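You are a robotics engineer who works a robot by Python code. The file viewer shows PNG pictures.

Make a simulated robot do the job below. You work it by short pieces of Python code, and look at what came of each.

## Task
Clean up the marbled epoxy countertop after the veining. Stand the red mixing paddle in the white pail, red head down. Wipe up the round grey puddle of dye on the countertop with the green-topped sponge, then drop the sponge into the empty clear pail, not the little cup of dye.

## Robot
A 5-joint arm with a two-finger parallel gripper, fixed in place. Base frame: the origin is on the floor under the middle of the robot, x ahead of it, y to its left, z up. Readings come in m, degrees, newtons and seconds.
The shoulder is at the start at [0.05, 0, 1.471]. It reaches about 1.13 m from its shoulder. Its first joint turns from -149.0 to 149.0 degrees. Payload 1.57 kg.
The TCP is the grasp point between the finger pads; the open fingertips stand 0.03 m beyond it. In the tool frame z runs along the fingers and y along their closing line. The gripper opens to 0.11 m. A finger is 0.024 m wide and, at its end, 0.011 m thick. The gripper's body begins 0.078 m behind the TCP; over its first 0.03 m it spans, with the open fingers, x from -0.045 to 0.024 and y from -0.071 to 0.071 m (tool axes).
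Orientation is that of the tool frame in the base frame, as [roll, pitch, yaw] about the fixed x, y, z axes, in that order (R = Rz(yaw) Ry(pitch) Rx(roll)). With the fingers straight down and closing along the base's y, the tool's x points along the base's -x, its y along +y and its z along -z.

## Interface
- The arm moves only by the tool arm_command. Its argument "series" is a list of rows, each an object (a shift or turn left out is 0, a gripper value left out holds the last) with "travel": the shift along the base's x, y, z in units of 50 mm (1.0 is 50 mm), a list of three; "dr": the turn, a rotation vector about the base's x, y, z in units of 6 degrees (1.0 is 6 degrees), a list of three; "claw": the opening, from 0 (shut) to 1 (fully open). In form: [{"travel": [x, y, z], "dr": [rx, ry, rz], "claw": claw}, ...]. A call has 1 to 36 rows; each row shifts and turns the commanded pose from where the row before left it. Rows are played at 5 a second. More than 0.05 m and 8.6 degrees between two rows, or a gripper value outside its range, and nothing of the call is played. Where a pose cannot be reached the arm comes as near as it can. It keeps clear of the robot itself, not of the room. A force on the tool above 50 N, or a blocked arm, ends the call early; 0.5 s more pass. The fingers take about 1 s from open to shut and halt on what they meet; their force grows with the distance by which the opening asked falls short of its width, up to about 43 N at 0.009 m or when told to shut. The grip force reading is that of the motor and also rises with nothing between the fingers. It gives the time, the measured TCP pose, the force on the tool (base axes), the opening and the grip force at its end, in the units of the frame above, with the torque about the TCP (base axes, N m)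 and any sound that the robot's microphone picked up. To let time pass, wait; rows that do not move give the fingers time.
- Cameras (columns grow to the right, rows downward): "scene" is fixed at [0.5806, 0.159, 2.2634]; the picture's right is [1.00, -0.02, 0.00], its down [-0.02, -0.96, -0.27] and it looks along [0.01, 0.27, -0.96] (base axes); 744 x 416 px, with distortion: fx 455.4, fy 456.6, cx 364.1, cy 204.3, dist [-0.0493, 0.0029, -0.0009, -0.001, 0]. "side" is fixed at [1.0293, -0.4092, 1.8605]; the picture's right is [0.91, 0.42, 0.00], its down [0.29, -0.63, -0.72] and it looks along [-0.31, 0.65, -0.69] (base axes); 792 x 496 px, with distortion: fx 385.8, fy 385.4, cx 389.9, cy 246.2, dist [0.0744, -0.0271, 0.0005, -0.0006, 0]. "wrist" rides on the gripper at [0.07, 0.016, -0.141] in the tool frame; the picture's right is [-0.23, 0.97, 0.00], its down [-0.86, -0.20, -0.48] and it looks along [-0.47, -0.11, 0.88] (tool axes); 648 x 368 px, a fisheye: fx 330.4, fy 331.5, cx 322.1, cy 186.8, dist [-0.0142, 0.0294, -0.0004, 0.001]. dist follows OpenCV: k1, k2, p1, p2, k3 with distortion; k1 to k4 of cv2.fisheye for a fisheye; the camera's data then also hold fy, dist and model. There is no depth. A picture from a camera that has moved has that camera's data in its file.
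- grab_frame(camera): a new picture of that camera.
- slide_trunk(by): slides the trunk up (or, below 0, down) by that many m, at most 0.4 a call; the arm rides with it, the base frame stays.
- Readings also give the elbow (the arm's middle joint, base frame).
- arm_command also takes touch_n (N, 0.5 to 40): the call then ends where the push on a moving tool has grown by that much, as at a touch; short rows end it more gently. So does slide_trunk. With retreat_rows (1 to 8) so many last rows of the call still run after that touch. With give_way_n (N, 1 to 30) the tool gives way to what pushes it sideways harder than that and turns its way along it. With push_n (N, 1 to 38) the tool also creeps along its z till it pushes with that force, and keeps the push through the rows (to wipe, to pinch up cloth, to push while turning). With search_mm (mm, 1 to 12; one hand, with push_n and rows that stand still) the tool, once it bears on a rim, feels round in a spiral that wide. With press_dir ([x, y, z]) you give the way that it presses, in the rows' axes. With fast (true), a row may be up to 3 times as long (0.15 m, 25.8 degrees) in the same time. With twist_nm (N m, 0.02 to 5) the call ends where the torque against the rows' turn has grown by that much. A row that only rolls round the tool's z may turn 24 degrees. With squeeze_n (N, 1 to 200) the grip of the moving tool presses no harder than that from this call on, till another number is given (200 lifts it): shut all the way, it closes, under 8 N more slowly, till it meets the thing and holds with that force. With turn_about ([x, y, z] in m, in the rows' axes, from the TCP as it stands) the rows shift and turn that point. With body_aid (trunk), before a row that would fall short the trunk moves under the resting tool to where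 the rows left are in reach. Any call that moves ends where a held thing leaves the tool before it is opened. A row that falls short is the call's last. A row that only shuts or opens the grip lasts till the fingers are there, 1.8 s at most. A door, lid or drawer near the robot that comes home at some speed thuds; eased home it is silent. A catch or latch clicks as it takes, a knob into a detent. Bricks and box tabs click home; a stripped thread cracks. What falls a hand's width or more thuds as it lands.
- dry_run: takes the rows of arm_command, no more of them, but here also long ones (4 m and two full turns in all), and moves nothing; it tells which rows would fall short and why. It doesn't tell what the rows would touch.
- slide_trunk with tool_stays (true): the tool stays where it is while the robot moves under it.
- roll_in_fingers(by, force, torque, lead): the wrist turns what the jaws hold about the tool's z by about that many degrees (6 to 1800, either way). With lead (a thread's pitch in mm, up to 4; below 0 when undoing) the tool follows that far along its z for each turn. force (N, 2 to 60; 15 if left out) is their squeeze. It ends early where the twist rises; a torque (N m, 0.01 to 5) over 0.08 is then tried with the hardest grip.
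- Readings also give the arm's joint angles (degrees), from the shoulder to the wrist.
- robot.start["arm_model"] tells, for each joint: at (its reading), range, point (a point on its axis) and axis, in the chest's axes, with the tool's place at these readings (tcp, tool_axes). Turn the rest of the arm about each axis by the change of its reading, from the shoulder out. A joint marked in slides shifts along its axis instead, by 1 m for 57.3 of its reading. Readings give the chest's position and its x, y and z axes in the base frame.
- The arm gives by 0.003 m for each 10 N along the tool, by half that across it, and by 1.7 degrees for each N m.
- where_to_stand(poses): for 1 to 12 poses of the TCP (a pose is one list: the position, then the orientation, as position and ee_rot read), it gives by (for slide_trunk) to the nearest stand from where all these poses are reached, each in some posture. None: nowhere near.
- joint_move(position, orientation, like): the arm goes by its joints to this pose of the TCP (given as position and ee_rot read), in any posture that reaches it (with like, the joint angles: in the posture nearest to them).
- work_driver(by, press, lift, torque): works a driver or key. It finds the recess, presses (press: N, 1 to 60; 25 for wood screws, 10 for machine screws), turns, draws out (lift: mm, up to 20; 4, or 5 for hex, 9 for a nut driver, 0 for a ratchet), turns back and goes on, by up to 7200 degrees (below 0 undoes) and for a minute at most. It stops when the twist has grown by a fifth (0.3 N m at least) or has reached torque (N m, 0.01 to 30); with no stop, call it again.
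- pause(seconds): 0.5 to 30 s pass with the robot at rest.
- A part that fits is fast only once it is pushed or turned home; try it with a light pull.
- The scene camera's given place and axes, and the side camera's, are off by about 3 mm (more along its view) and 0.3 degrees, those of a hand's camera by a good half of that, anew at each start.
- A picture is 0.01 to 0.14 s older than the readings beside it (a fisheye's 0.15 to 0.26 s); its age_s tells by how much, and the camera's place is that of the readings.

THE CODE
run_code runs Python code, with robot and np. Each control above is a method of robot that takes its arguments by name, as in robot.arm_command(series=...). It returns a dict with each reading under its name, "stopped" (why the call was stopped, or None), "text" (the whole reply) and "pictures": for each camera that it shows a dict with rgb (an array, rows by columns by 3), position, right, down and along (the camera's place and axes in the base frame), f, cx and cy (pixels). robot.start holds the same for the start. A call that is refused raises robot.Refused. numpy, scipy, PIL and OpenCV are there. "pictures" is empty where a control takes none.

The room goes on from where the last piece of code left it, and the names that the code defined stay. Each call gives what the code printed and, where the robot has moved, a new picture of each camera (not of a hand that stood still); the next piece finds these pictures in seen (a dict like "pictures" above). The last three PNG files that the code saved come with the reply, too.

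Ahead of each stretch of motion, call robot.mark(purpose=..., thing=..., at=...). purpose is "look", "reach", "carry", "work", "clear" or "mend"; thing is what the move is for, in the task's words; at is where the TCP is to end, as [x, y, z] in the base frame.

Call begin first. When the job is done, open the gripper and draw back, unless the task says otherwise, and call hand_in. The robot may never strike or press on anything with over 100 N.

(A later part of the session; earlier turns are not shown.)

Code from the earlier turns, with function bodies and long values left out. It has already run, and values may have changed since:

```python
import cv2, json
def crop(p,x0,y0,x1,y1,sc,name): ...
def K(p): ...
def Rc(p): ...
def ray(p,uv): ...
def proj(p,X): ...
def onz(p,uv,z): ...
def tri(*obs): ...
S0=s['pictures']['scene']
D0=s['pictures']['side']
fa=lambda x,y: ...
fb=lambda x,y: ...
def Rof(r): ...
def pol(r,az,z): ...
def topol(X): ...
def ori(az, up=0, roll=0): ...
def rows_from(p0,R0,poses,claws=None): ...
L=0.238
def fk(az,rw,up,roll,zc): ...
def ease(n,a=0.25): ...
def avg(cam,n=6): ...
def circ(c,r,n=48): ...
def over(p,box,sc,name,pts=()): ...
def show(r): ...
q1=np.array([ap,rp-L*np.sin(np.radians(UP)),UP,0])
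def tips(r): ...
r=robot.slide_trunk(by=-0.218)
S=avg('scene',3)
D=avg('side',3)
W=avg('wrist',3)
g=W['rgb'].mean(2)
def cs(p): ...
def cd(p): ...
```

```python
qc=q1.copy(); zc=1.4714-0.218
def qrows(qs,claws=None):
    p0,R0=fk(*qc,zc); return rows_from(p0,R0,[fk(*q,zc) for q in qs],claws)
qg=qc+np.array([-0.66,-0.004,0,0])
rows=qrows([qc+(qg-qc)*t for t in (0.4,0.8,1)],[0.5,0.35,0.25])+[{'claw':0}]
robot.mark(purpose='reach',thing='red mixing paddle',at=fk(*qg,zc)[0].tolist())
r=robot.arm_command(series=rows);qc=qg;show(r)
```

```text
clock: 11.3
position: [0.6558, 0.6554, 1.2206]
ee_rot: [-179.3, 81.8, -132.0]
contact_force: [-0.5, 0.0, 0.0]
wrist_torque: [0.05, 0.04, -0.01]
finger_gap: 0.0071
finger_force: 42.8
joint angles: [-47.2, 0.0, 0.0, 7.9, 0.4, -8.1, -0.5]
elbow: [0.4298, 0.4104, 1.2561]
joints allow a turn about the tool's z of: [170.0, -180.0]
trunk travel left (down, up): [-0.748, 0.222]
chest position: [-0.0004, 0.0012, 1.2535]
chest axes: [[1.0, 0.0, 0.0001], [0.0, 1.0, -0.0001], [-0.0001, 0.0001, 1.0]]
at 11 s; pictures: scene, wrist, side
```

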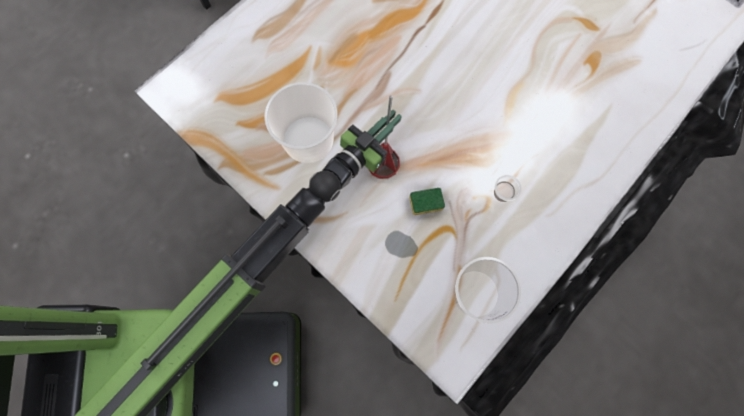

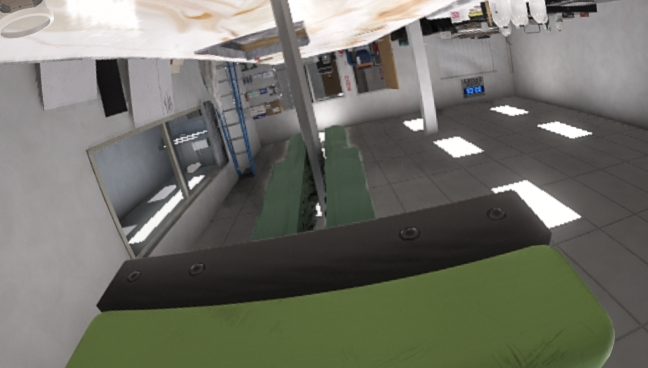

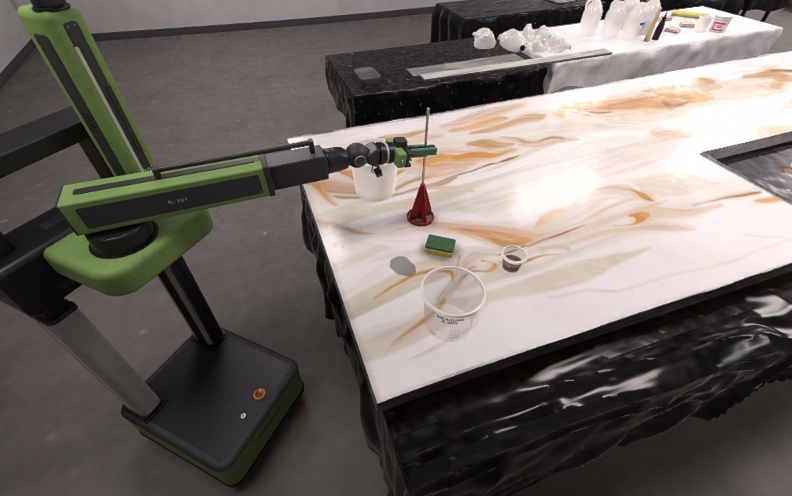

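```python
WP=np.array([0.4232,0.7355])
robot.mark(purpose='carry',thing='red mixing paddle',at=[WP[0],WP[1],1.225])
r=robot.slide_trunk(by=0.216);zc+=0.216;show(r)
S=cs(avg('scene',3));D=cd(avg('side',3))
p=np.array(r['position'])
pts=[circ((p[0],p[1],0.943+0.216),0.05),circ((*WP,1.113),0.098),circ((*WP,0.94),0.077)]
over(S,(250,20,450,190),5,'a.png',pts);over(D,(320,20,490,240),5,'b.png',pts)
```

```text
clock: 14.2
position: [0.6568, 0.6568, 1.4365]
ee_rot: [-179.2, 81.9, -132.0]
contact_force: [-1.2, -0.4, -3.1]
wrist_torque: [-0.02, 0.0, 0.0]
finger_gap: 0.0071
finger_force: 43.2
joint angles: [-47.3, 0.0, 0.0, 7.9, 0.2, -8.0, -0.3]
elbow: [0.4316, 0.4113, 1.4702]
trunk travel left (down, up): [-0.964, 0.006]
chest position: [-0.0008, -0.0005, 1.4701]
chest axes: [[1.0, 0.0, 0.0], [0.0, 1.0, -0.0002], [0.0, 0.0002, 1.0]]
at 14 s; pictures: scene, wrist, side, a.png, b.png
```

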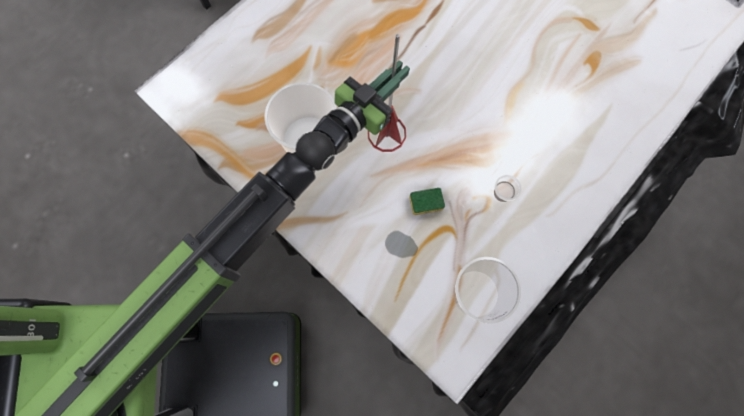

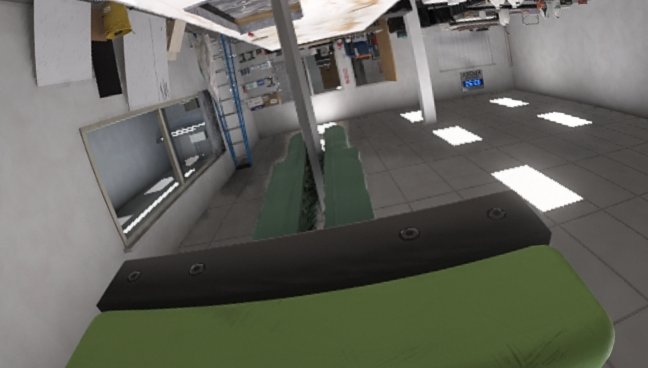

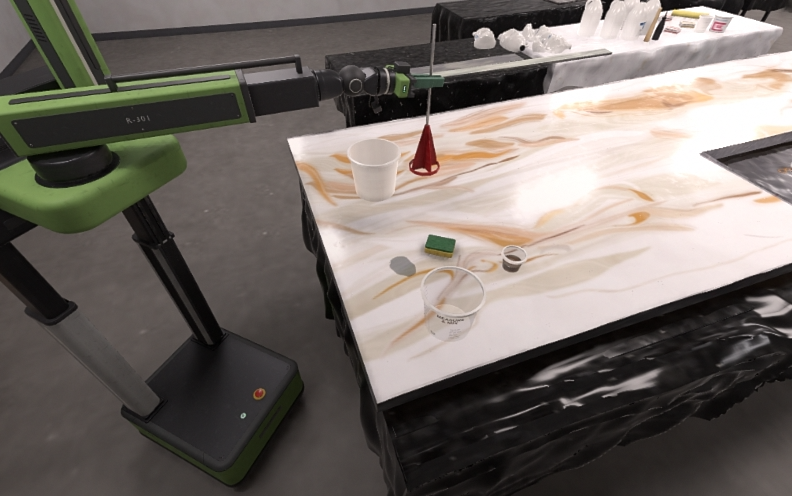

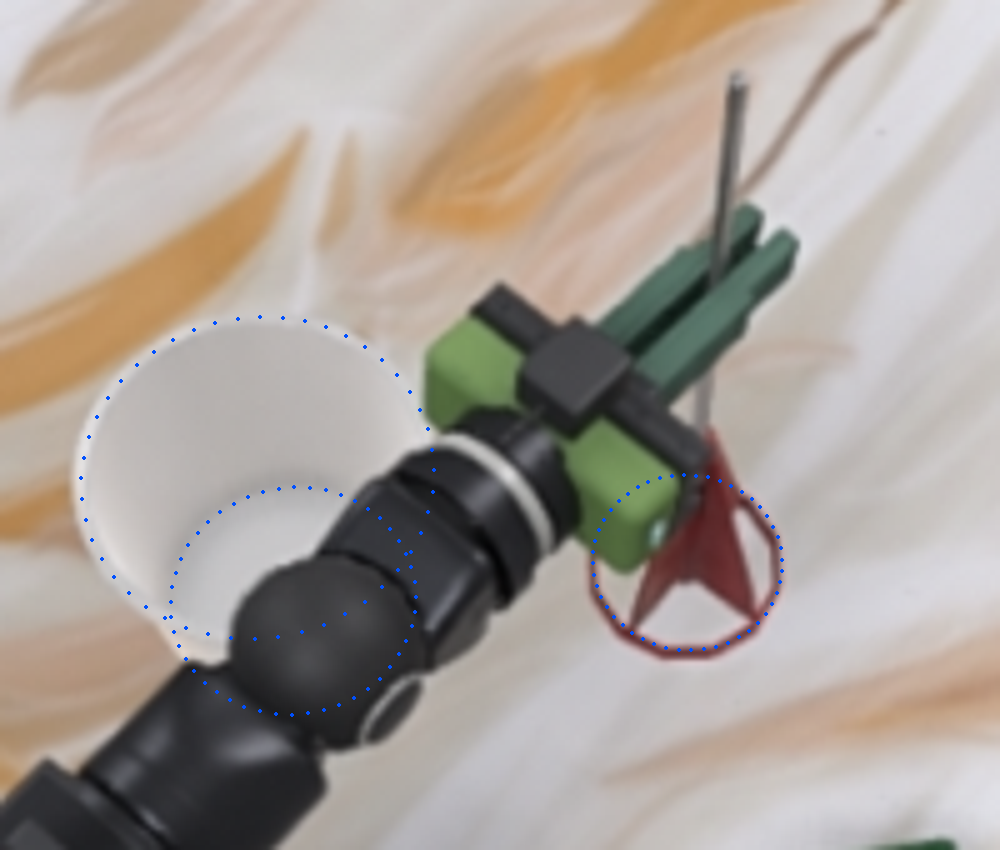

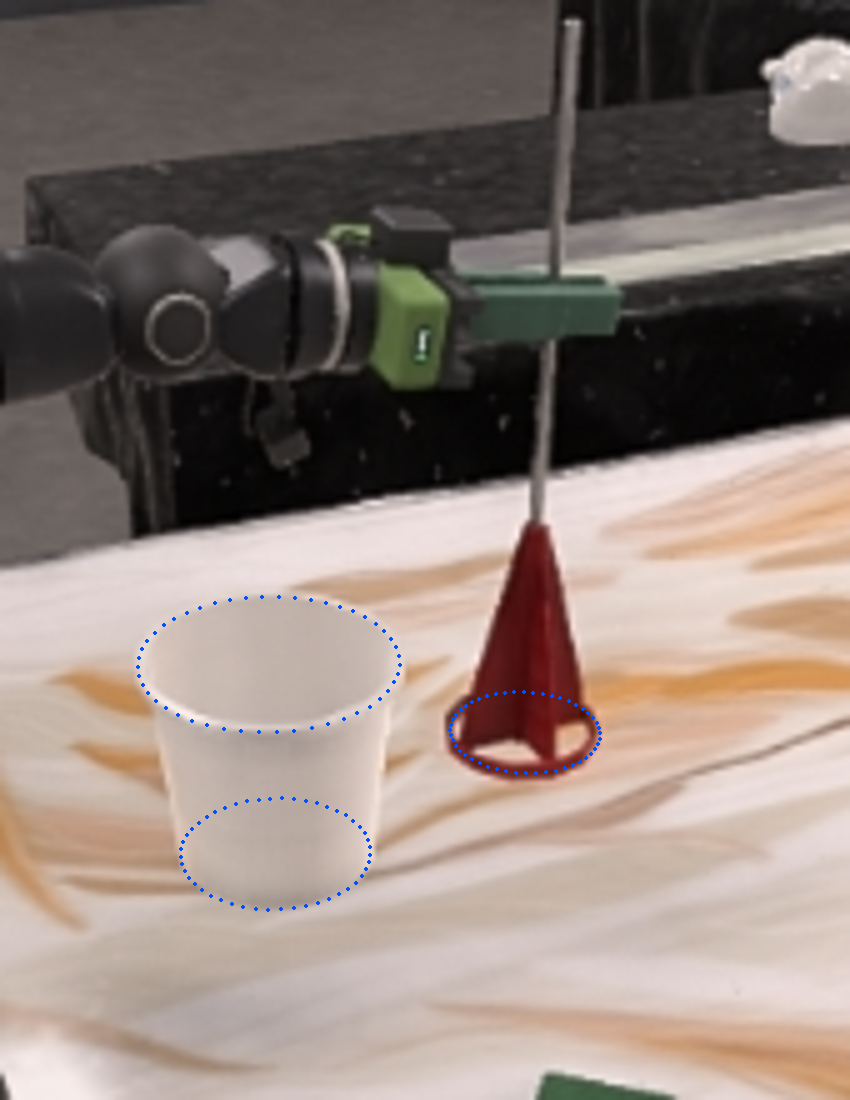

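```python
rw_,aw_=topol([0.4228,0.7395]);rc_,ac_=topol(r['position'])
qw=qc+np.array([aw_-ac_,rw_-rc_,0,0])
rows=qrows([qc+(qw-qc)*t for t in ease(11,0.4)])
print(max(np.linalg.norm(x['travel']) for x in rows))
d=robot.dry_run(series=rows)['text'];print(d)
if 'every row' in d:
    r=robot.arm_command(series=rows);qc=qw;show(r)
    S=cs(avg('scene',3));D=cd(avg('side',3))
    pts=[circ((*WP,0.943+0.216),0.05),circ((*WP,1.113),0.098)]
    over(S,(220,0,400,190),5,'a.png',pts);over(D,(290,0,460,220),5,'b.png',pts)
```

```text
0.7532804249837721
every row is in reach
clock: 16.8
position: [0.4228, 0.7383, 1.437]
ee_rot: [179.3, 82.1, -117.4]
contact_force: [0.1, -0.5, -2.2]
wrist_torque: [-0.01, -0.02, 0.02]
finger_gap: 0.0071
finger_force: 42.9
joint angles: [-63.2, 0.0, 0.0, 4.1, 1.9, -8.0, -1.8]
elbow: [0.2701, 0.4381, 1.4709]
joints allow a turn about the tool's z of: [180.0, -180.0]
trunk travel left (down, up): [-0.964, 0.006]
chest position: [-0.0009, -0.0004, 1.47]
chest axes: [[1.0, 0.0, 0.0], [0.0, 1.0, -0.0002], [0.0, 0.0002, 1.0]]
at 17 s; pictures: scene, wrist, side, a.png, b.png
```

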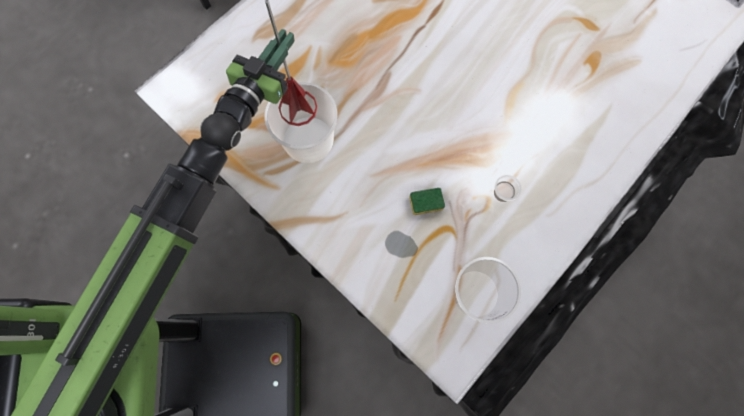

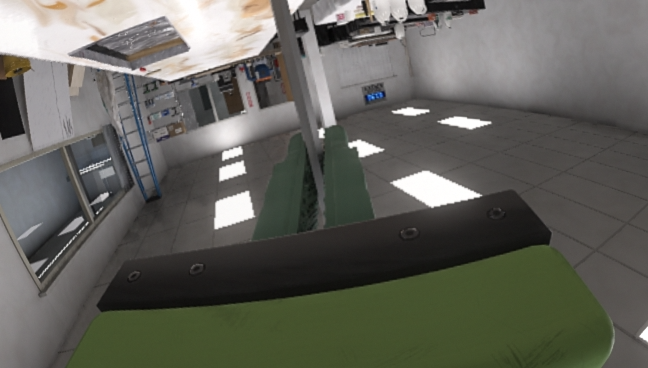

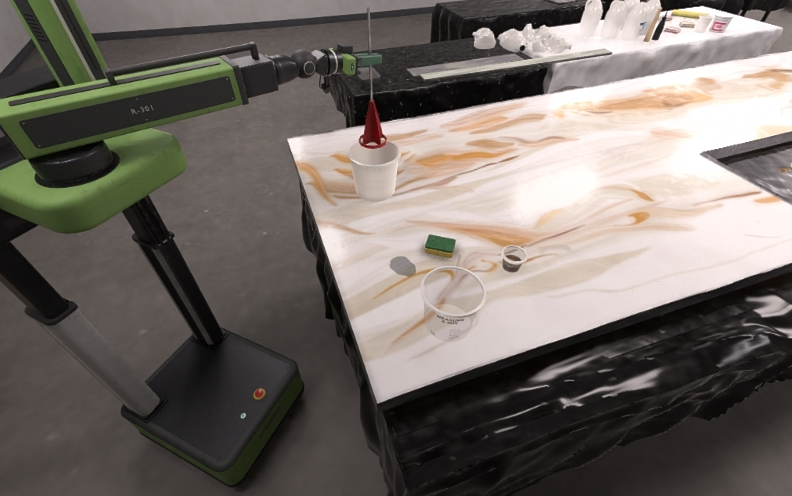

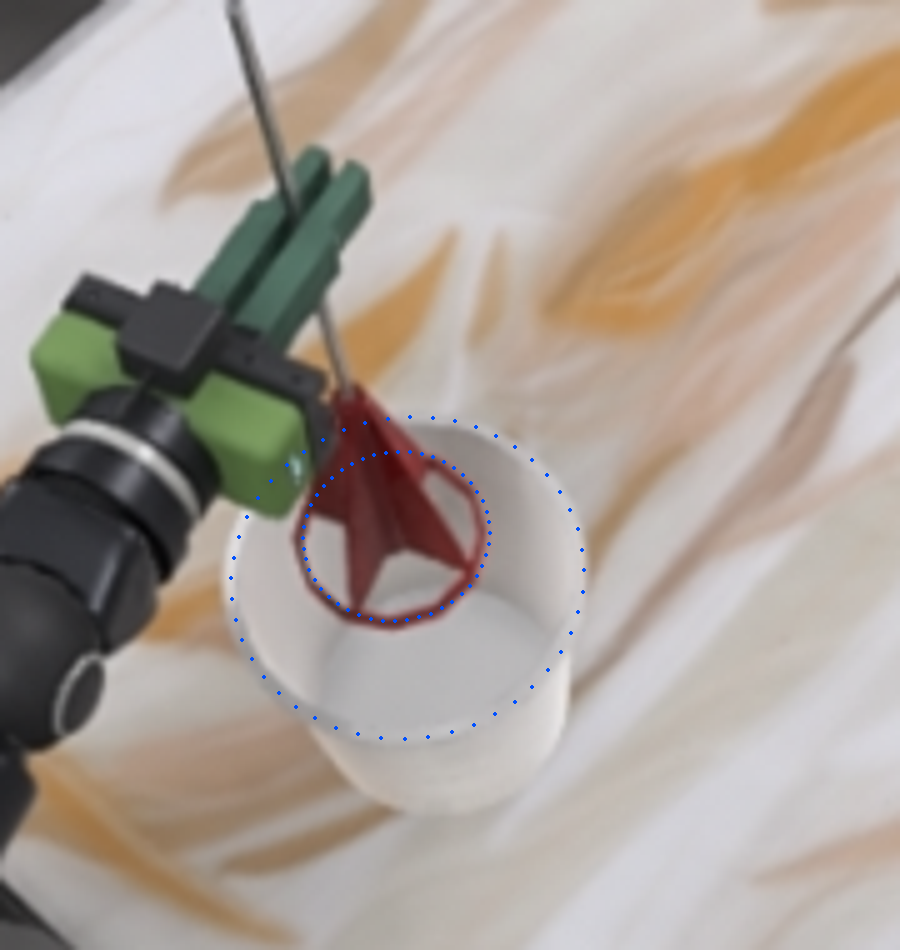

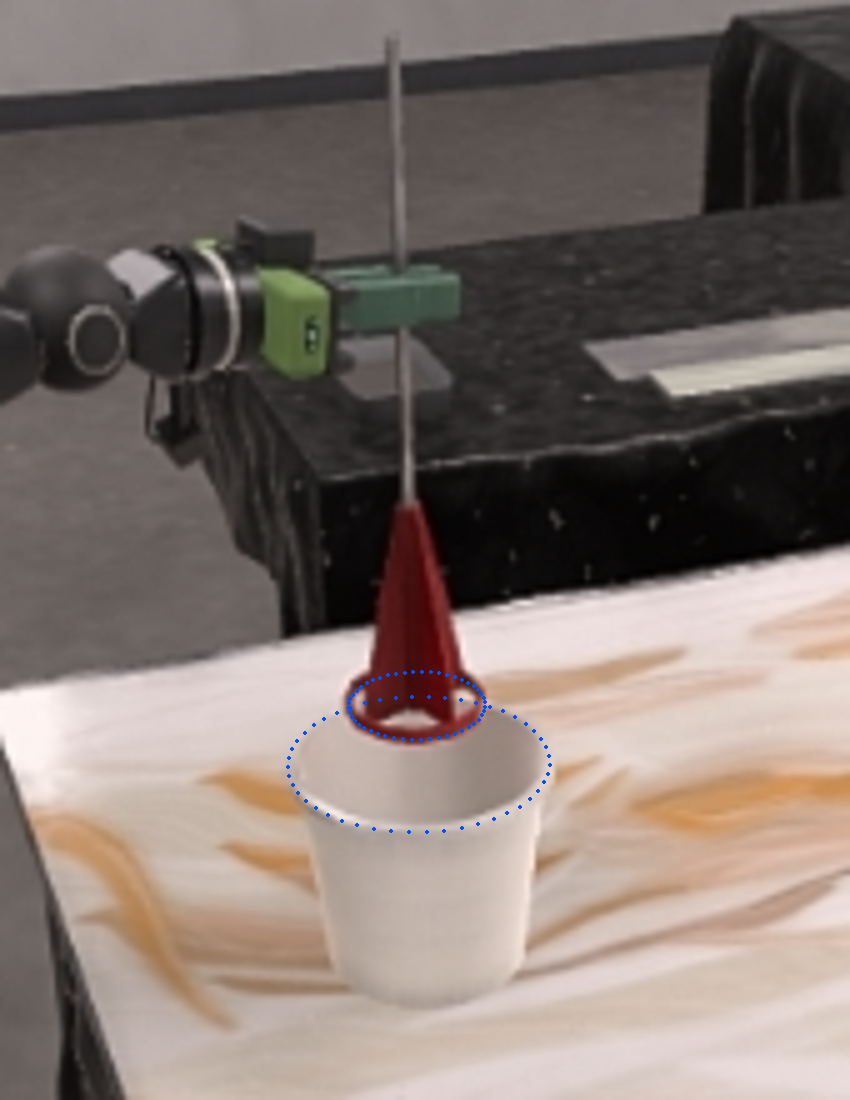

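```python
r=robot.slide_trunk(by=-0.195);show(r)
if not r['stopped']:
    r=robot.slide_trunk(by=-0.023,touch_n=3);show(r)
```

```text
clock: 19.8
position: [0.4227, 0.7384, 1.2401]
ee_rot: [179.3, 82.1, -117.4]
contact_force: [-0.7, 0.1, -2.9]
wrist_torque: [0.02, 0.0, 0.01]
finger_gap: 0.0071
finger_force: 42.9
joint angles: [-63.2, 0.0, 0.0, 4.1, 1.8, -8.0, -1.7]
elbow: [0.2716, 0.435, 1.2774]
trunk travel left (down, up): [-0.769, 0.201]
chest position: [0.0, 0.0015, 1.2742]
chest axes: [[1.0, 0.0, 0.0001], [0.0, 1.0, -0.0002], [-0.0001, 0.0002, 1.0]]
clock: 21.7
position: [0.4219, 0.7386, 1.2242]
ee_rot: [178.9, 81.9, -117.6]
contact_force: [1.0, 0.2, -2.1]
wrist_torque: [0.0, -0.02, 0.01]
finger_gap: 0.0071
finger_force: 43.8
joint angles: [-63.2, 0.0, 0.0, 4.1, 1.9, -7.9, -1.8]
elbow: [0.2728, 0.4381, 1.2582]
trunk travel left (down, up): [-0.752, 0.218]
chest position: [-0.0005, 0.0005, 1.2582]
chest axes: [[1.0, 0.0, -0.0001], [0.0, 1.0, -0.0004], [0.0001, 0.0004, 1.0]]
stopped: the force on the tool changed by as much as was asked; the commanded pose is now the measured one
at 22 s; pictures: scene, wrist, side
```

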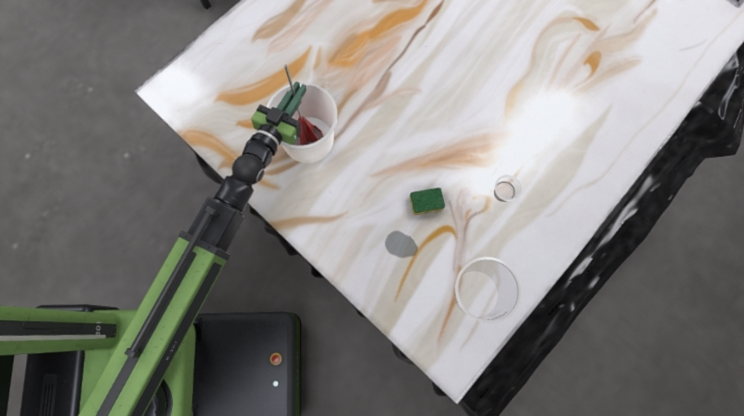

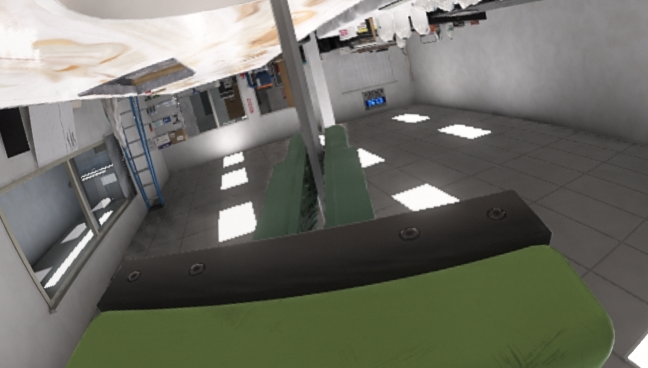

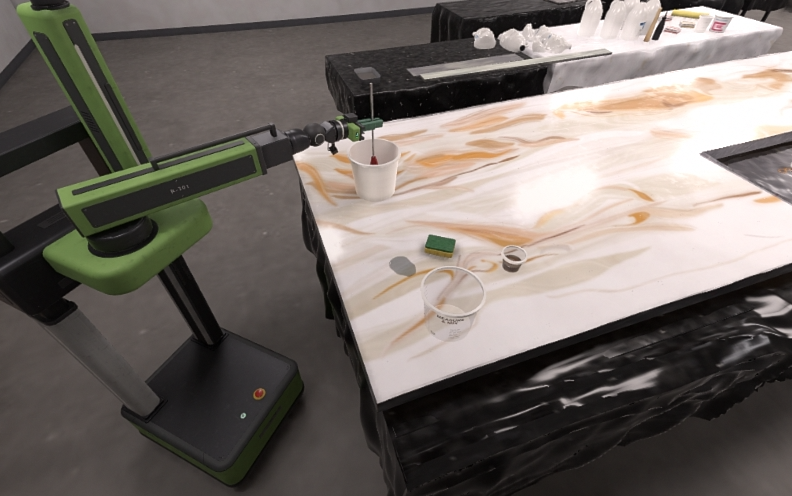

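```python
def qof(r):
    R=Rof(r);w=np.array(r['position'])-R.apply([0,0,L]);rw,az=topol(w)
    zt=R.apply([0,0,1]);e=np.array([np.cos(np.radians(az)),np.sin(np.radians(az)),0])
    up=np.degrees(np.arctan2(zt@e,-zt[2]));roll=(ori(az,up).inv()*R).as_rotvec(degrees=True)[2]
    return np.array([az,rw,up,roll]),w[2]
qc,zc=qof(r);print(qc,zc)
qb=qc+np.array([0,-0.06,0,0])
rows=[{'claw':0.14},{'claw':0.4}]+qrows([qc+(qb-qc)*t for t in ease(4,0.4)],[0.55,0.7,0.8,0.88])
d=robot.dry_run(series=rows)['text'];print(d)
if 'every row' in d:
    robot.mark(purpose='clear',thing='red mixing paddle',at=fk(*qb,zc)[0].tolist())
    r=robot.arm_command(series=rows);qc=qb;show(r)
    S=cs(avg('scene',6));D=cd(avg('side',6))
    def rect(c,a,l,w,z,n=8):
        u=np.array([np.cos(np.radians(a)),np.sin(np.radians(a)),0]);v=np.array([-u[1],u[0],0]);c=np.array([c[0],c[1],z]);t=np.linspace(-1,1,n)[:,None]
        return np.vstack([c+u*l/2*t+v*w/2,c+u*l/2*t-v*w/2,c+v*w/2*t+u*l/2,c+v*w/2*t-u*l/2])
    pts=[rect((0.780,0.5226),9.5,0.096,0.066,0.969),rect((0.780,0.5226),9.5,0.096,0.066,0.939,2)]
    over(S,(375,175,455,265),10,'a.png',pts);over(D,(380,220,470,285),10,'b.png',pts)
```

```text
[63.1793  0.5913 81.9014  0.1098] 1.2577283132005408
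every row is in reach
clock: 24.0
position: [0.3949, 0.6845, 1.2255]
ee_rot: [179.8, 82.0, -116.8]
contact_force: [-0.2, 0.5, -0.2]
wrist_torque: [-0.02, 0.01, -0.01]
finger_gap: 0.0964
finger_force: 0.1
joint angles: [-63.2, 0.0, 0.0, 0.7, 1.8, -8.0, -1.8]
elbow: [0.245, 0.386, 1.2602]
joints allow a turn about the tool's z of: [180.0, -170.0]
trunk travel left (down, up): [-0.752, 0.218]
chest position: [-0.0007, 0.0002, 1.2584]
chest axes: [[1.0, 0.0, 0.0002], [0.0, 1.0, 0.0], [-0.0002, 0.0, 1.0]]
at 24 s; pictures: scene, wrist, side, a.png, b.png
```

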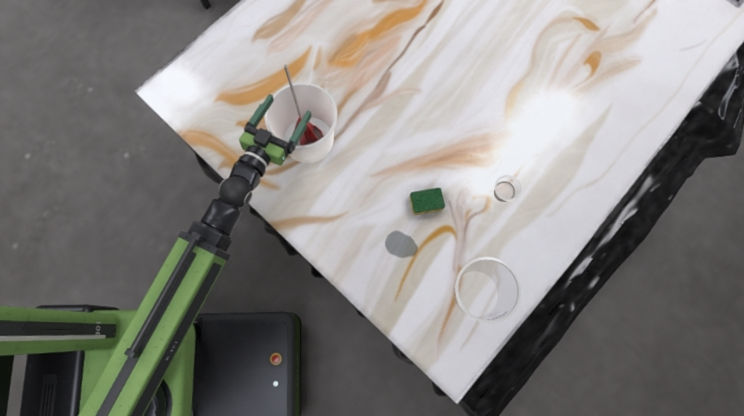

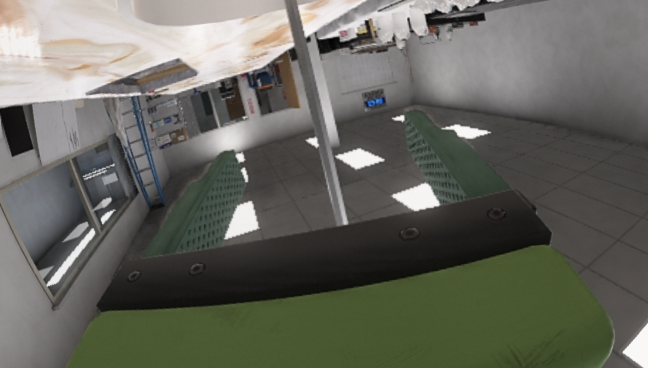

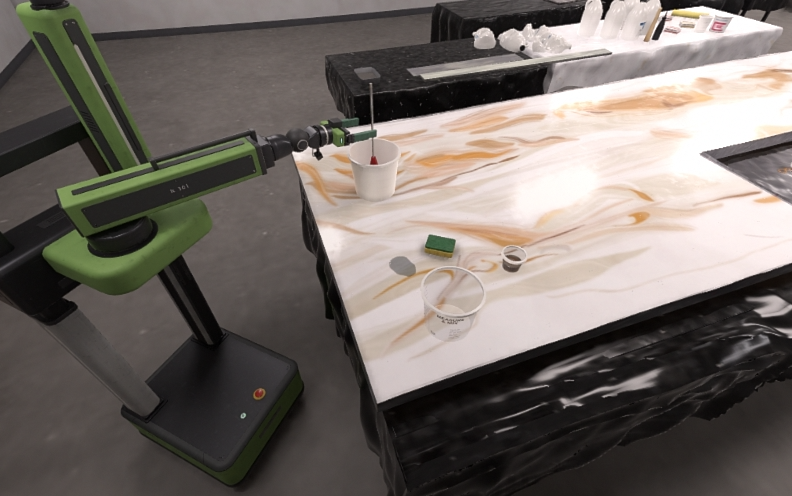

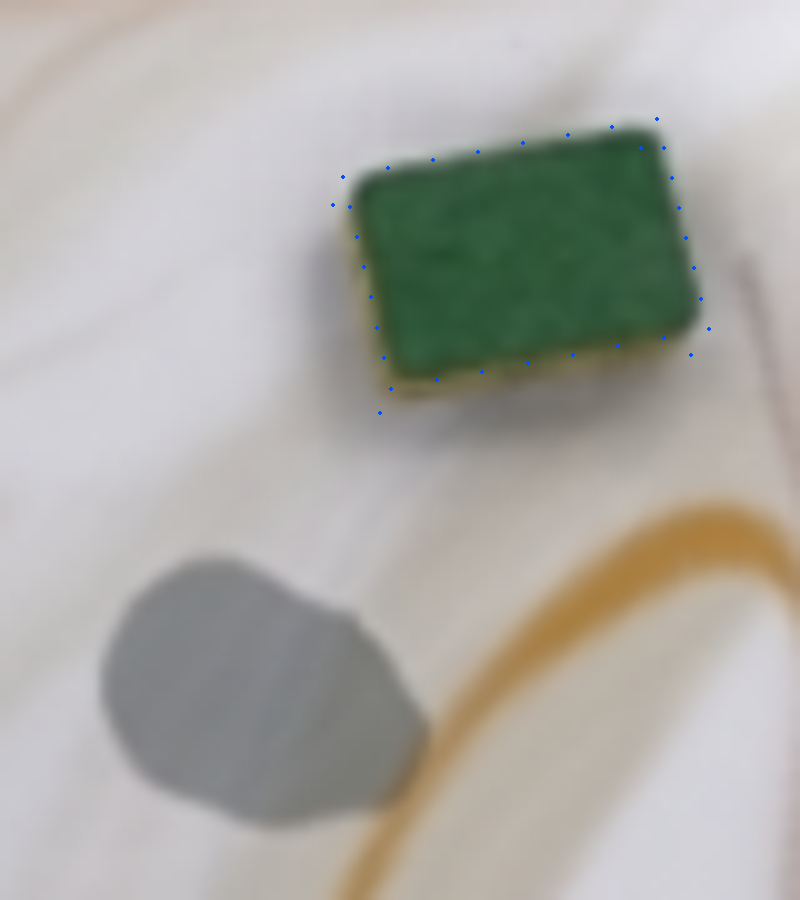

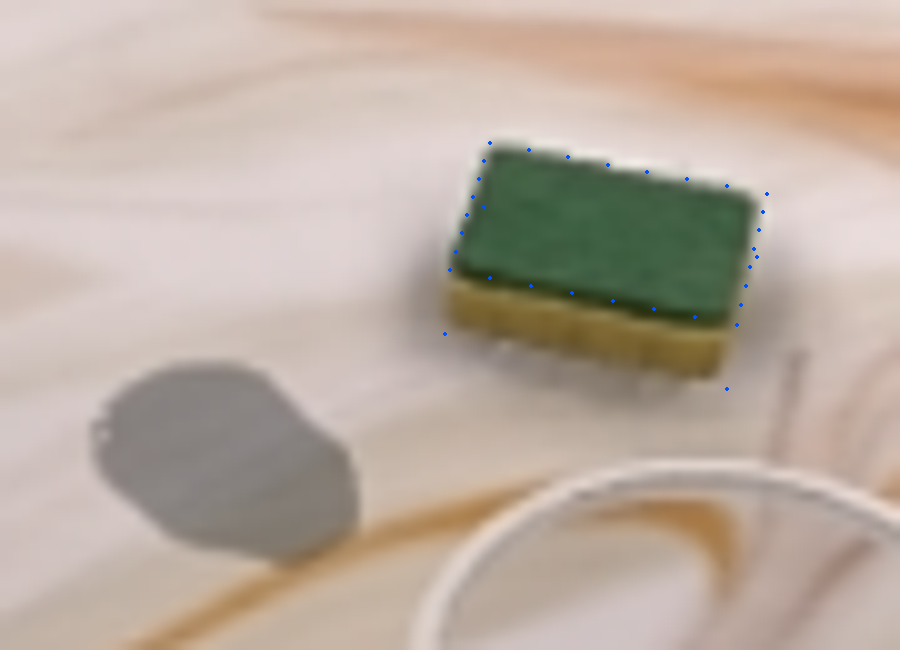

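```python
Sref,Dref=S,D
SP=np.array([0.780,0.5226]);rs,as_=topol(SP)
N=20
ta=np.r_[ease(N-5,0.25),np.ones(5)]; tu=np.r_[np.zeros(4),ease(N-4,0.25)]; tr=np.r_[np.zeros(5),ease(N-5,0.3)]
r0=qc[1]+L*np.sin(np.radians(qc[2]));qs=[]
for a,u,t in zip(ta,tu,tr):
    up=qc[2]*(1-u);qs.append(np.array([qc[0]+(as_-qc[0])*a,r0+(rs-r0)*t-L*np.sin(np.radians(up)),up,qc[3]+(as_-9.5-qc[3])*u]))
body=np.array([[x,y,z] for x in(-.012,.012) for y in(-.065,.065) for z in(.03,-.03)]+[[x,y,z] for x in(-.045,.03) for y in(-.075,.075) for z in(-.078,-.13)]+[[0.1,y,-.14] for y in(-.01,.04)])
for q in qs:
    p,R=fk(*q,zc);P=p+R.apply(body);h=np.linalg.norm(P[:,:2]-WP,axis=1)
    print(q,p,'pail',np.hypot(np.maximum(h-0.103,0),np.maximum(P[:,2]-1.115,0)).min().round(3),'shaft',h.min().round(3),'low',P[:,2].min().round(3))
rows=qrows(qs)
print(max(np.linalg.norm(x['travel']) for x in rows),max(np.linalg.norm(x['dr']) for x in rows))
print(robot.dry_run(series=rows)['text'])
```

```text
[62.8524  0.5313 81.9014  0.1098] [0.3999 0.6825 1.2242] pail 0.093 shaft 0.067 low 1.145
[61.8717  0.5313 81.9014  0.1098] [0.4116 0.6764 1.2242] pail 0.093 shaft 0.054 low 1.145
[60.2373  0.5313 81.9014  0.1098] [0.4307 0.6658 1.2242] pail 0.093 shaft 0.035 low 1.145
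[57.9696  0.5313 81.9014  0.1098] [0.4568 0.6502 1.2242] pail 0.093 shaft 0.025 low 1.145
[55.518   0.5318 81.0482  0.3805] [0.4842 0.6322 1.2207] pail 0.09 shaft 0.048 low 1.144
[53.0663  0.5351 78.4888  1.1927] [0.5117 0.6142 1.2102] pail 0.079 shaft 0.08 low 1.14
[50.6147  0.5435 74.2231  2.5462] [0.5402 0.5971 1.193 ] pail 0.062 shaft 0.113 low 1.135
[48.1631  0.5584 68.2511  4.4413] [0.5699 0.5807 1.1695] pail 0.057 shaft 0.147 low 1.128
[45.7115  0.5801 61.426   6.607 ] [0.601  0.5649 1.1439] pail 0.08 shaft 0.182 low 1.113
[43.2598  0.6072 54.6009  8.7727] [0.6335 0.5491 1.1199] pail 0.11 shaft 0.207 low 1.085
[40.8082  0.6374 47.7758 10.9384] [0.6659 0.5318 1.0978] pail 0.133 shaft 0.234 low 1.06
[38.5405  0.6701 40.9507 13.1042] [0.6962 0.5147 1.078 ] pail 0.161 shaft 0.263 low 1.038
[36.906   0.7051 34.1256 15.2699] [0.7206 0.5036 1.0607] pail 0.185 shaft 0.284 low 1.02
[35.9254  0.7419 27.3005 17.4356] [0.7392 0.4993 1.0462] pail 0.202 shaft 0.301 low 1.005
[35.5985  0.7803 20.4753 19.6013] [0.7521 0.5027 1.0348] pail 0.208 shaft 0.31 low 0.995
[35.5985  0.8195 13.6502 21.7671] [0.762  0.5097 1.0265] pail 0.208 shaft 0.309 low 0.989
[35.5985  0.8535  7.6783 23.6621] [0.7699 0.5153 1.0219] pail 0.21 shaft 0.31 low 0.987
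[35.5985  0.8781  3.4126 25.0156] [0.7755 0.5194 1.0202] pail 0.213 shaft 0.312 low 0.988
[35.5985  0.8929  0.8531 25.8278] [0.7789 0.5218 1.0198] pail 0.216 shaft 0.314 low 0.989
[35.5985  0.8978  0.     26.0985] [0.78   0.5226 1.0197] pail 0.217 shaft 0.315 low 0.99
0.8675658219456583 1.3325987756168312
every row is in reach
at 24 s; pictures: scene, wrist, side
```

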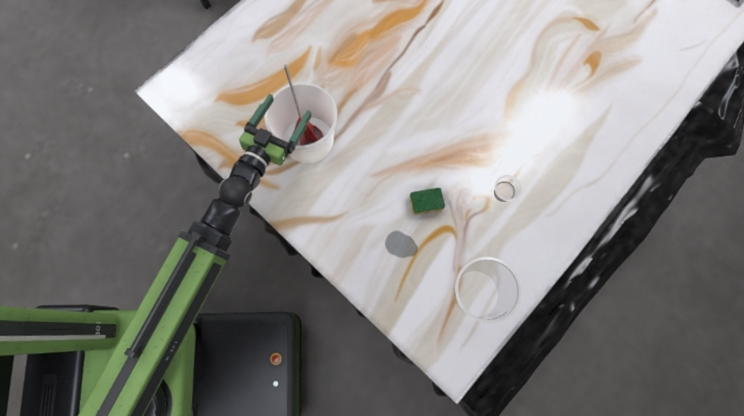

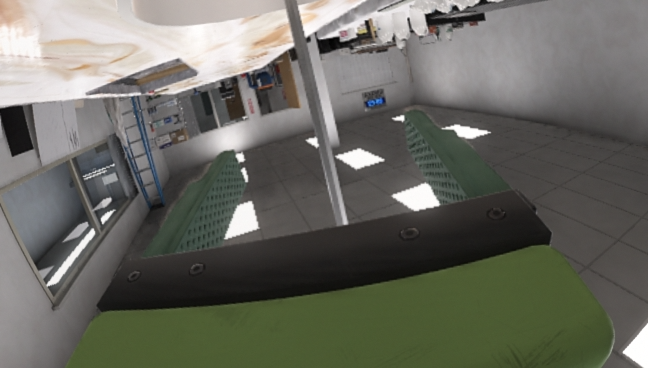

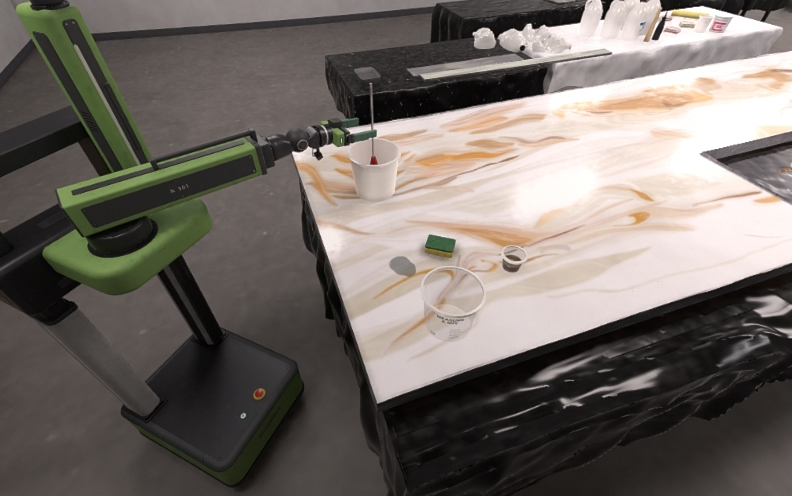

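```python
robot.mark(purpose='reach',thing='green-topped sponge',at=[SP[0],SP[1],0.979])
r=robot.arm_command(series=rows);qc=qs[-1];show(r)
S=cs(avg('scene',3));D=cd(avg('side',3));W=avg('wrist',3)
pts=[rect(SP,9.5,0.093,0.063,0.969),tips(r)]
over(W,(130,0,560,270),3,'a.png',pts);over(D,(395,185,485,275),10,'b.png',pts)
```

```text
clock: 28.8
position: [0.7779, 0.5222, 1.0192]
ee_rot: [179.5, 0.3, -170.3]
contact_force: [0.4, -0.6, 1.0]
wrist_torque: [0.0, 0.04, 0.01]
finger_gap: 0.0964
finger_force: 0.1
joint angles: [-35.6, 0.0, 0.0, 21.5, 0.4, -89.6, 25.9]
elbow: [0.6972, 0.4634, 1.2536]
joints allow a turn about the tool's z of: [140.0, -190.0]
trunk travel left (down, up): [-0.752, 0.218]
chest position: [0.0007, 0.0004, 1.2555]
chest axes: [[1.0, 0.0, 0.0001], [0.0, 1.0, -0.0001], [-0.0001, 0.0001, 1.0]]
at 29 s; pictures: scene, wrist, side, a.png, b.png
```

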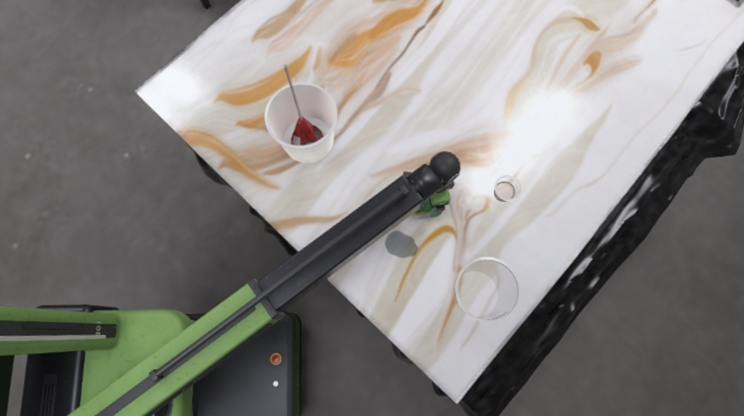

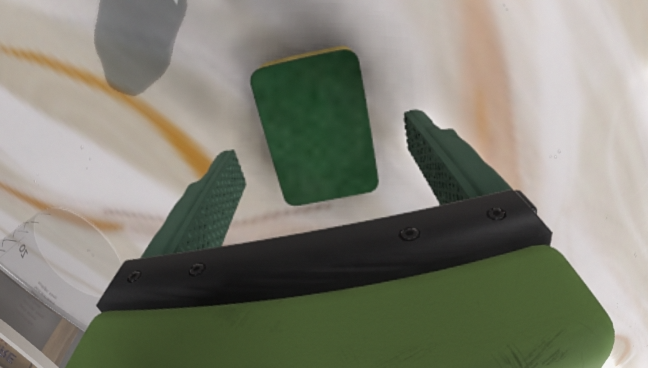

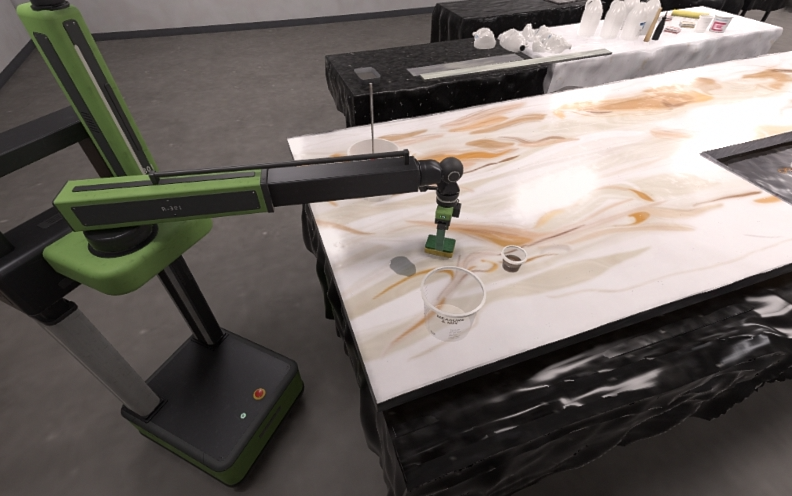

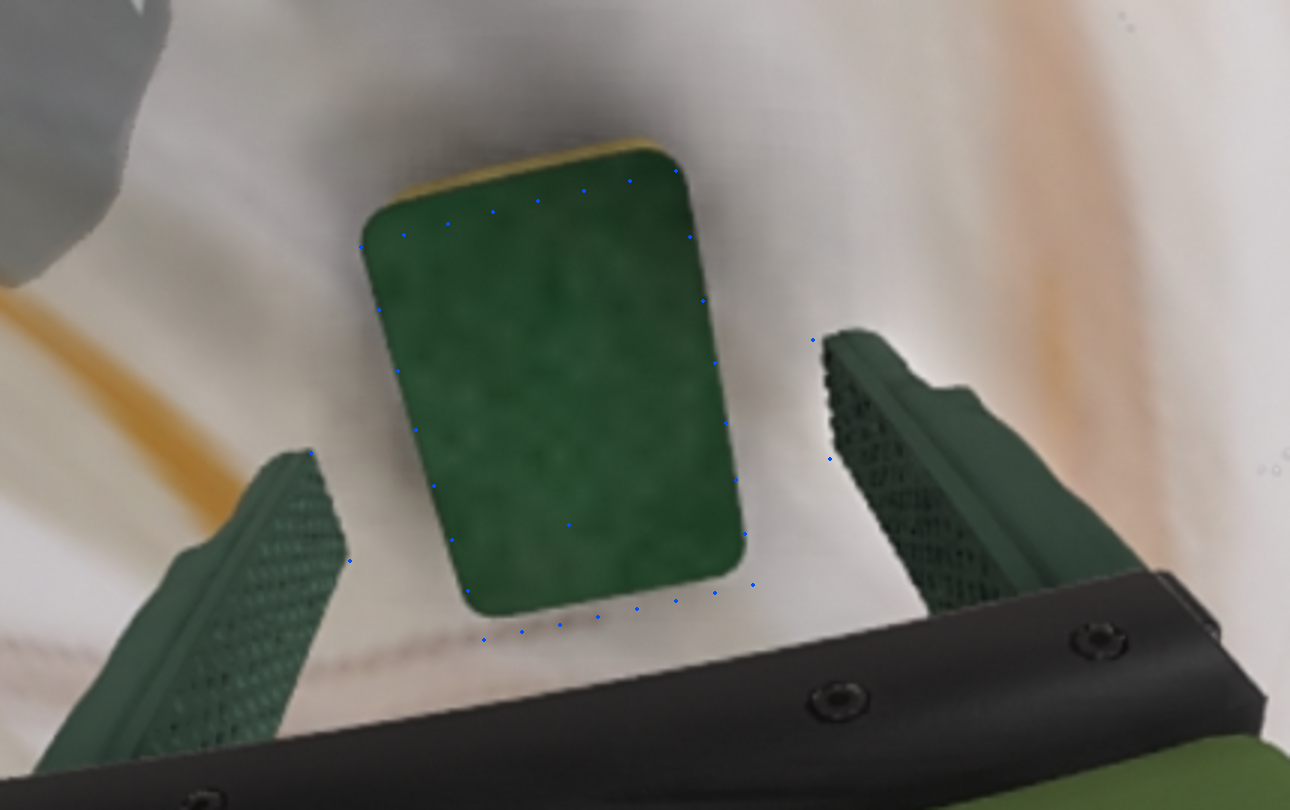

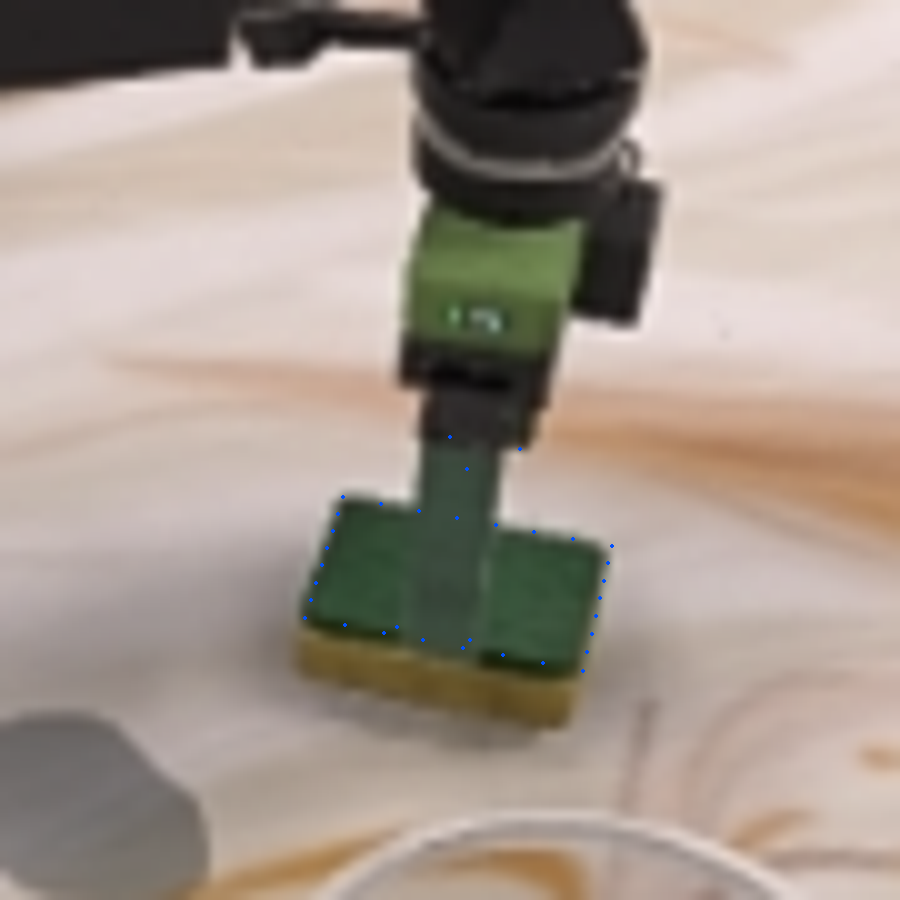

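```python
from scipy.optimize import least_squares
from scipy import ndimage as ndi
Wsp=W
def contour(p,score,thr,seed,sc=6):
    big=cv2.resize(score.astype(np.float32),None,fx=sc,fy=sc,interpolation=cv2.INTER_CUBIC)
    lab,_=ndi.label(big>thr);m=lab==lab[int(seed[1]*sc),int(seed[0]*sc)]
    c=max(cv2.findContours(m.astype(np.uint8),cv2.RETR_EXTERNAL,cv2.CHAIN_APPROX_NONE)[0],key=len)[:,0,:]
    return (c+.5)/sc-.5
gw=W['rgb'][...,1]-W['rgb'][...,0]
cw=contour(W,gw,14,(315,125))
csn=contour(Sref,-Sref['rgb'][...,0],-100,(427,200))
for z in (0.955,0.960,0.965,0.969,0.975):
    a=cv2.minAreaRect((onz(W,cw,z)[:,:2]*1000).astype(np.float32));b=cv2.minAreaRect((onz(Sref,csn,z)[:,:2]*1000).astype(np.float32))
    print(z,np.round(np.r_[a[0],a[1],a[2]],1),np.round(np.r_[b[0],b[1],b[2]],1))
cp=contour(Sref,-Sref['rgb'][...,0],-155,(400,243))
PUD=onz(Sref,cp,0.939)[::12]
print(PUD.mean(0),cv2.minAreaRect((PUD[:,:2]*1000).astype(np.float32)))
cpw=contour(W,-W['rgb'][...,0],-122,(135,60));cpw=cpw[(cpw[:,1]>12)&(cpw[:,1]<92)][::10]
cpd=contour(Dref,-Dref['rgb'][...,0],-160,(402,265))
for z in (0.925,0.93,0.935,0.94,0.945):
    ref=(onz(Sref,cp,z)[:,:2]*1000).astype(np.float32);refd=(onz(Dref,cpd,z)[:,:2]*1000).astype(np.float32)
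    P=onz(W,cpw,z)[:,:2]*1000
    print(z,np.sqrt(np.mean([cv2.pointPolygonTest(ref,tuple(map(float,x)),True)**2 for x in P])),np.sqrt(np.mean([cv2.pointPolygonTest(refd,tuple(map(float,x)),True)**2 for x in P])),ref.mean(0),refd.mean(0))
over(W,(60,0,260,130),5,'a.png',[PUD])
```

```text
0.955 [779.8 521.2 101.2  69.    8.4] [781.9 523.6  96.9  70.8   9.2]
0.96 [778.  521.3  98.7  67.3   8.4] [781.1 522.2  96.5  70.5   9.2]
0.965 [776.3 521.4  96.3  65.6   8.4] [780.4 520.8  96.1  70.2   9.2]
0.969 [774.8 521.5  94.3  64.3   8.4] [779.8 519.7  95.8  70.    9.2]
0.975 [772.7 521.7  91.4  62.3   8.4] [778.8 518.   95.4  69.7   9.2]
[0.6989 0.3956 0.939 ] ((699.9961547851562, 394.438232421875), (70.26355743408203, 97.70378875732422), 62.24647903442383)
0.925 11.106682893138805 16.17028625934486 [700.1464 397.9723] [691.0067 407.0759]
0.93 7.7883761939599525 10.367321734506811 [699.7001 397.0796] [692.8149 402.7129]
0.935 4.751069343007596 4.780695963156781 [699.2537 396.1868] [694.623  398.3503]
0.94 3.092258314887695 2.502158434297209 [698.8071 395.294 ] [696.4313 393.9877]
0.945 4.587252398140831 7.572668909319773 [698.3612 394.4012] [698.2391 389.6246]
at 29 s; pictures: a.png
```

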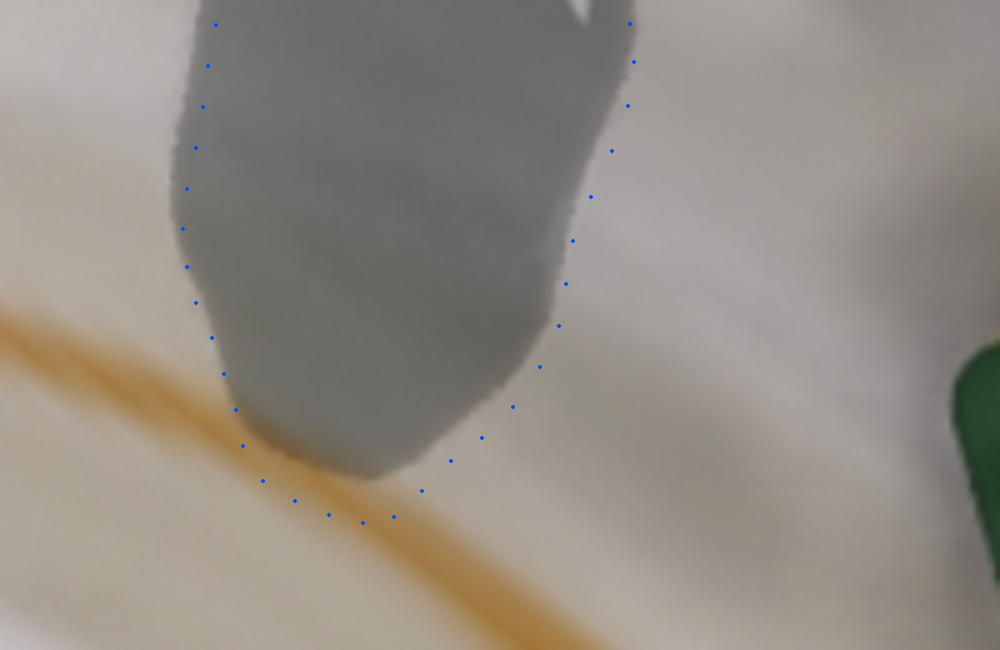

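```python
r=robot.slide_trunk(by=-0.0405);show(r)
r=robot.arm_command(series=[{'claw':0}],squeeze_n=25);show(r)
D=cd(avg('side',3));over(D,(395,195,485,285),10,'b.png',[tips(r)])
```

```text
clock: 29.9
position: [0.7789, 0.5223, 0.9782]
ee_rot: [179.5, 0.3, -170.3]
contact_force: [-0.5, 0.7, 0.1]
wrist_torque: [0.0, 0.0, 0.02]
finger_gap: 0.0964
finger_force: 0.1
joint angles: [-35.6, 0.0, 0.0, 21.5, 0.4, -89.6, 25.9]
elbow: [0.6957, 0.4622, 1.2169]
trunk travel left (down, up): [-0.712, 0.258]
chest position: [-0.0006, 0.001, 1.2164]
chest axes: [[1.0, 0.0, 0.0001], [0.0, 1.0, -0.0001], [-0.0001, 0.0001, 1.0]]
clock: 33.0
position: [0.7785, 0.5222, 0.9786]
ee_rot: [179.8, 0.1, -170.4]
contact_force: [-0.2, 0.4, 2.6]
mean force: [-0.03, 0.07, 0.91]
wrist_torque: [0.02, -0.01, -0.01]
finger_gap: 0.0287
finger_force: 15.4
joint angles: [-35.7, 0.0, 0.0, 21.5, 0.1, -89.7, 26.0]
elbow: [0.6943, 0.4651, 1.2168]
joints allow a turn about the tool's z of: [140.0, -190.0]
trunk travel left (down, up): [-0.712, 0.258]
chest position: [-0.0008, 0.0008, 1.2166]
chest axes: [[1.0, 0.0, 0.0003], [0.0, 1.0, 0.0001], [-0.0003, -0.0001, 1.0]]
at 33 s; pictures: scene, wrist, side, b.png
```

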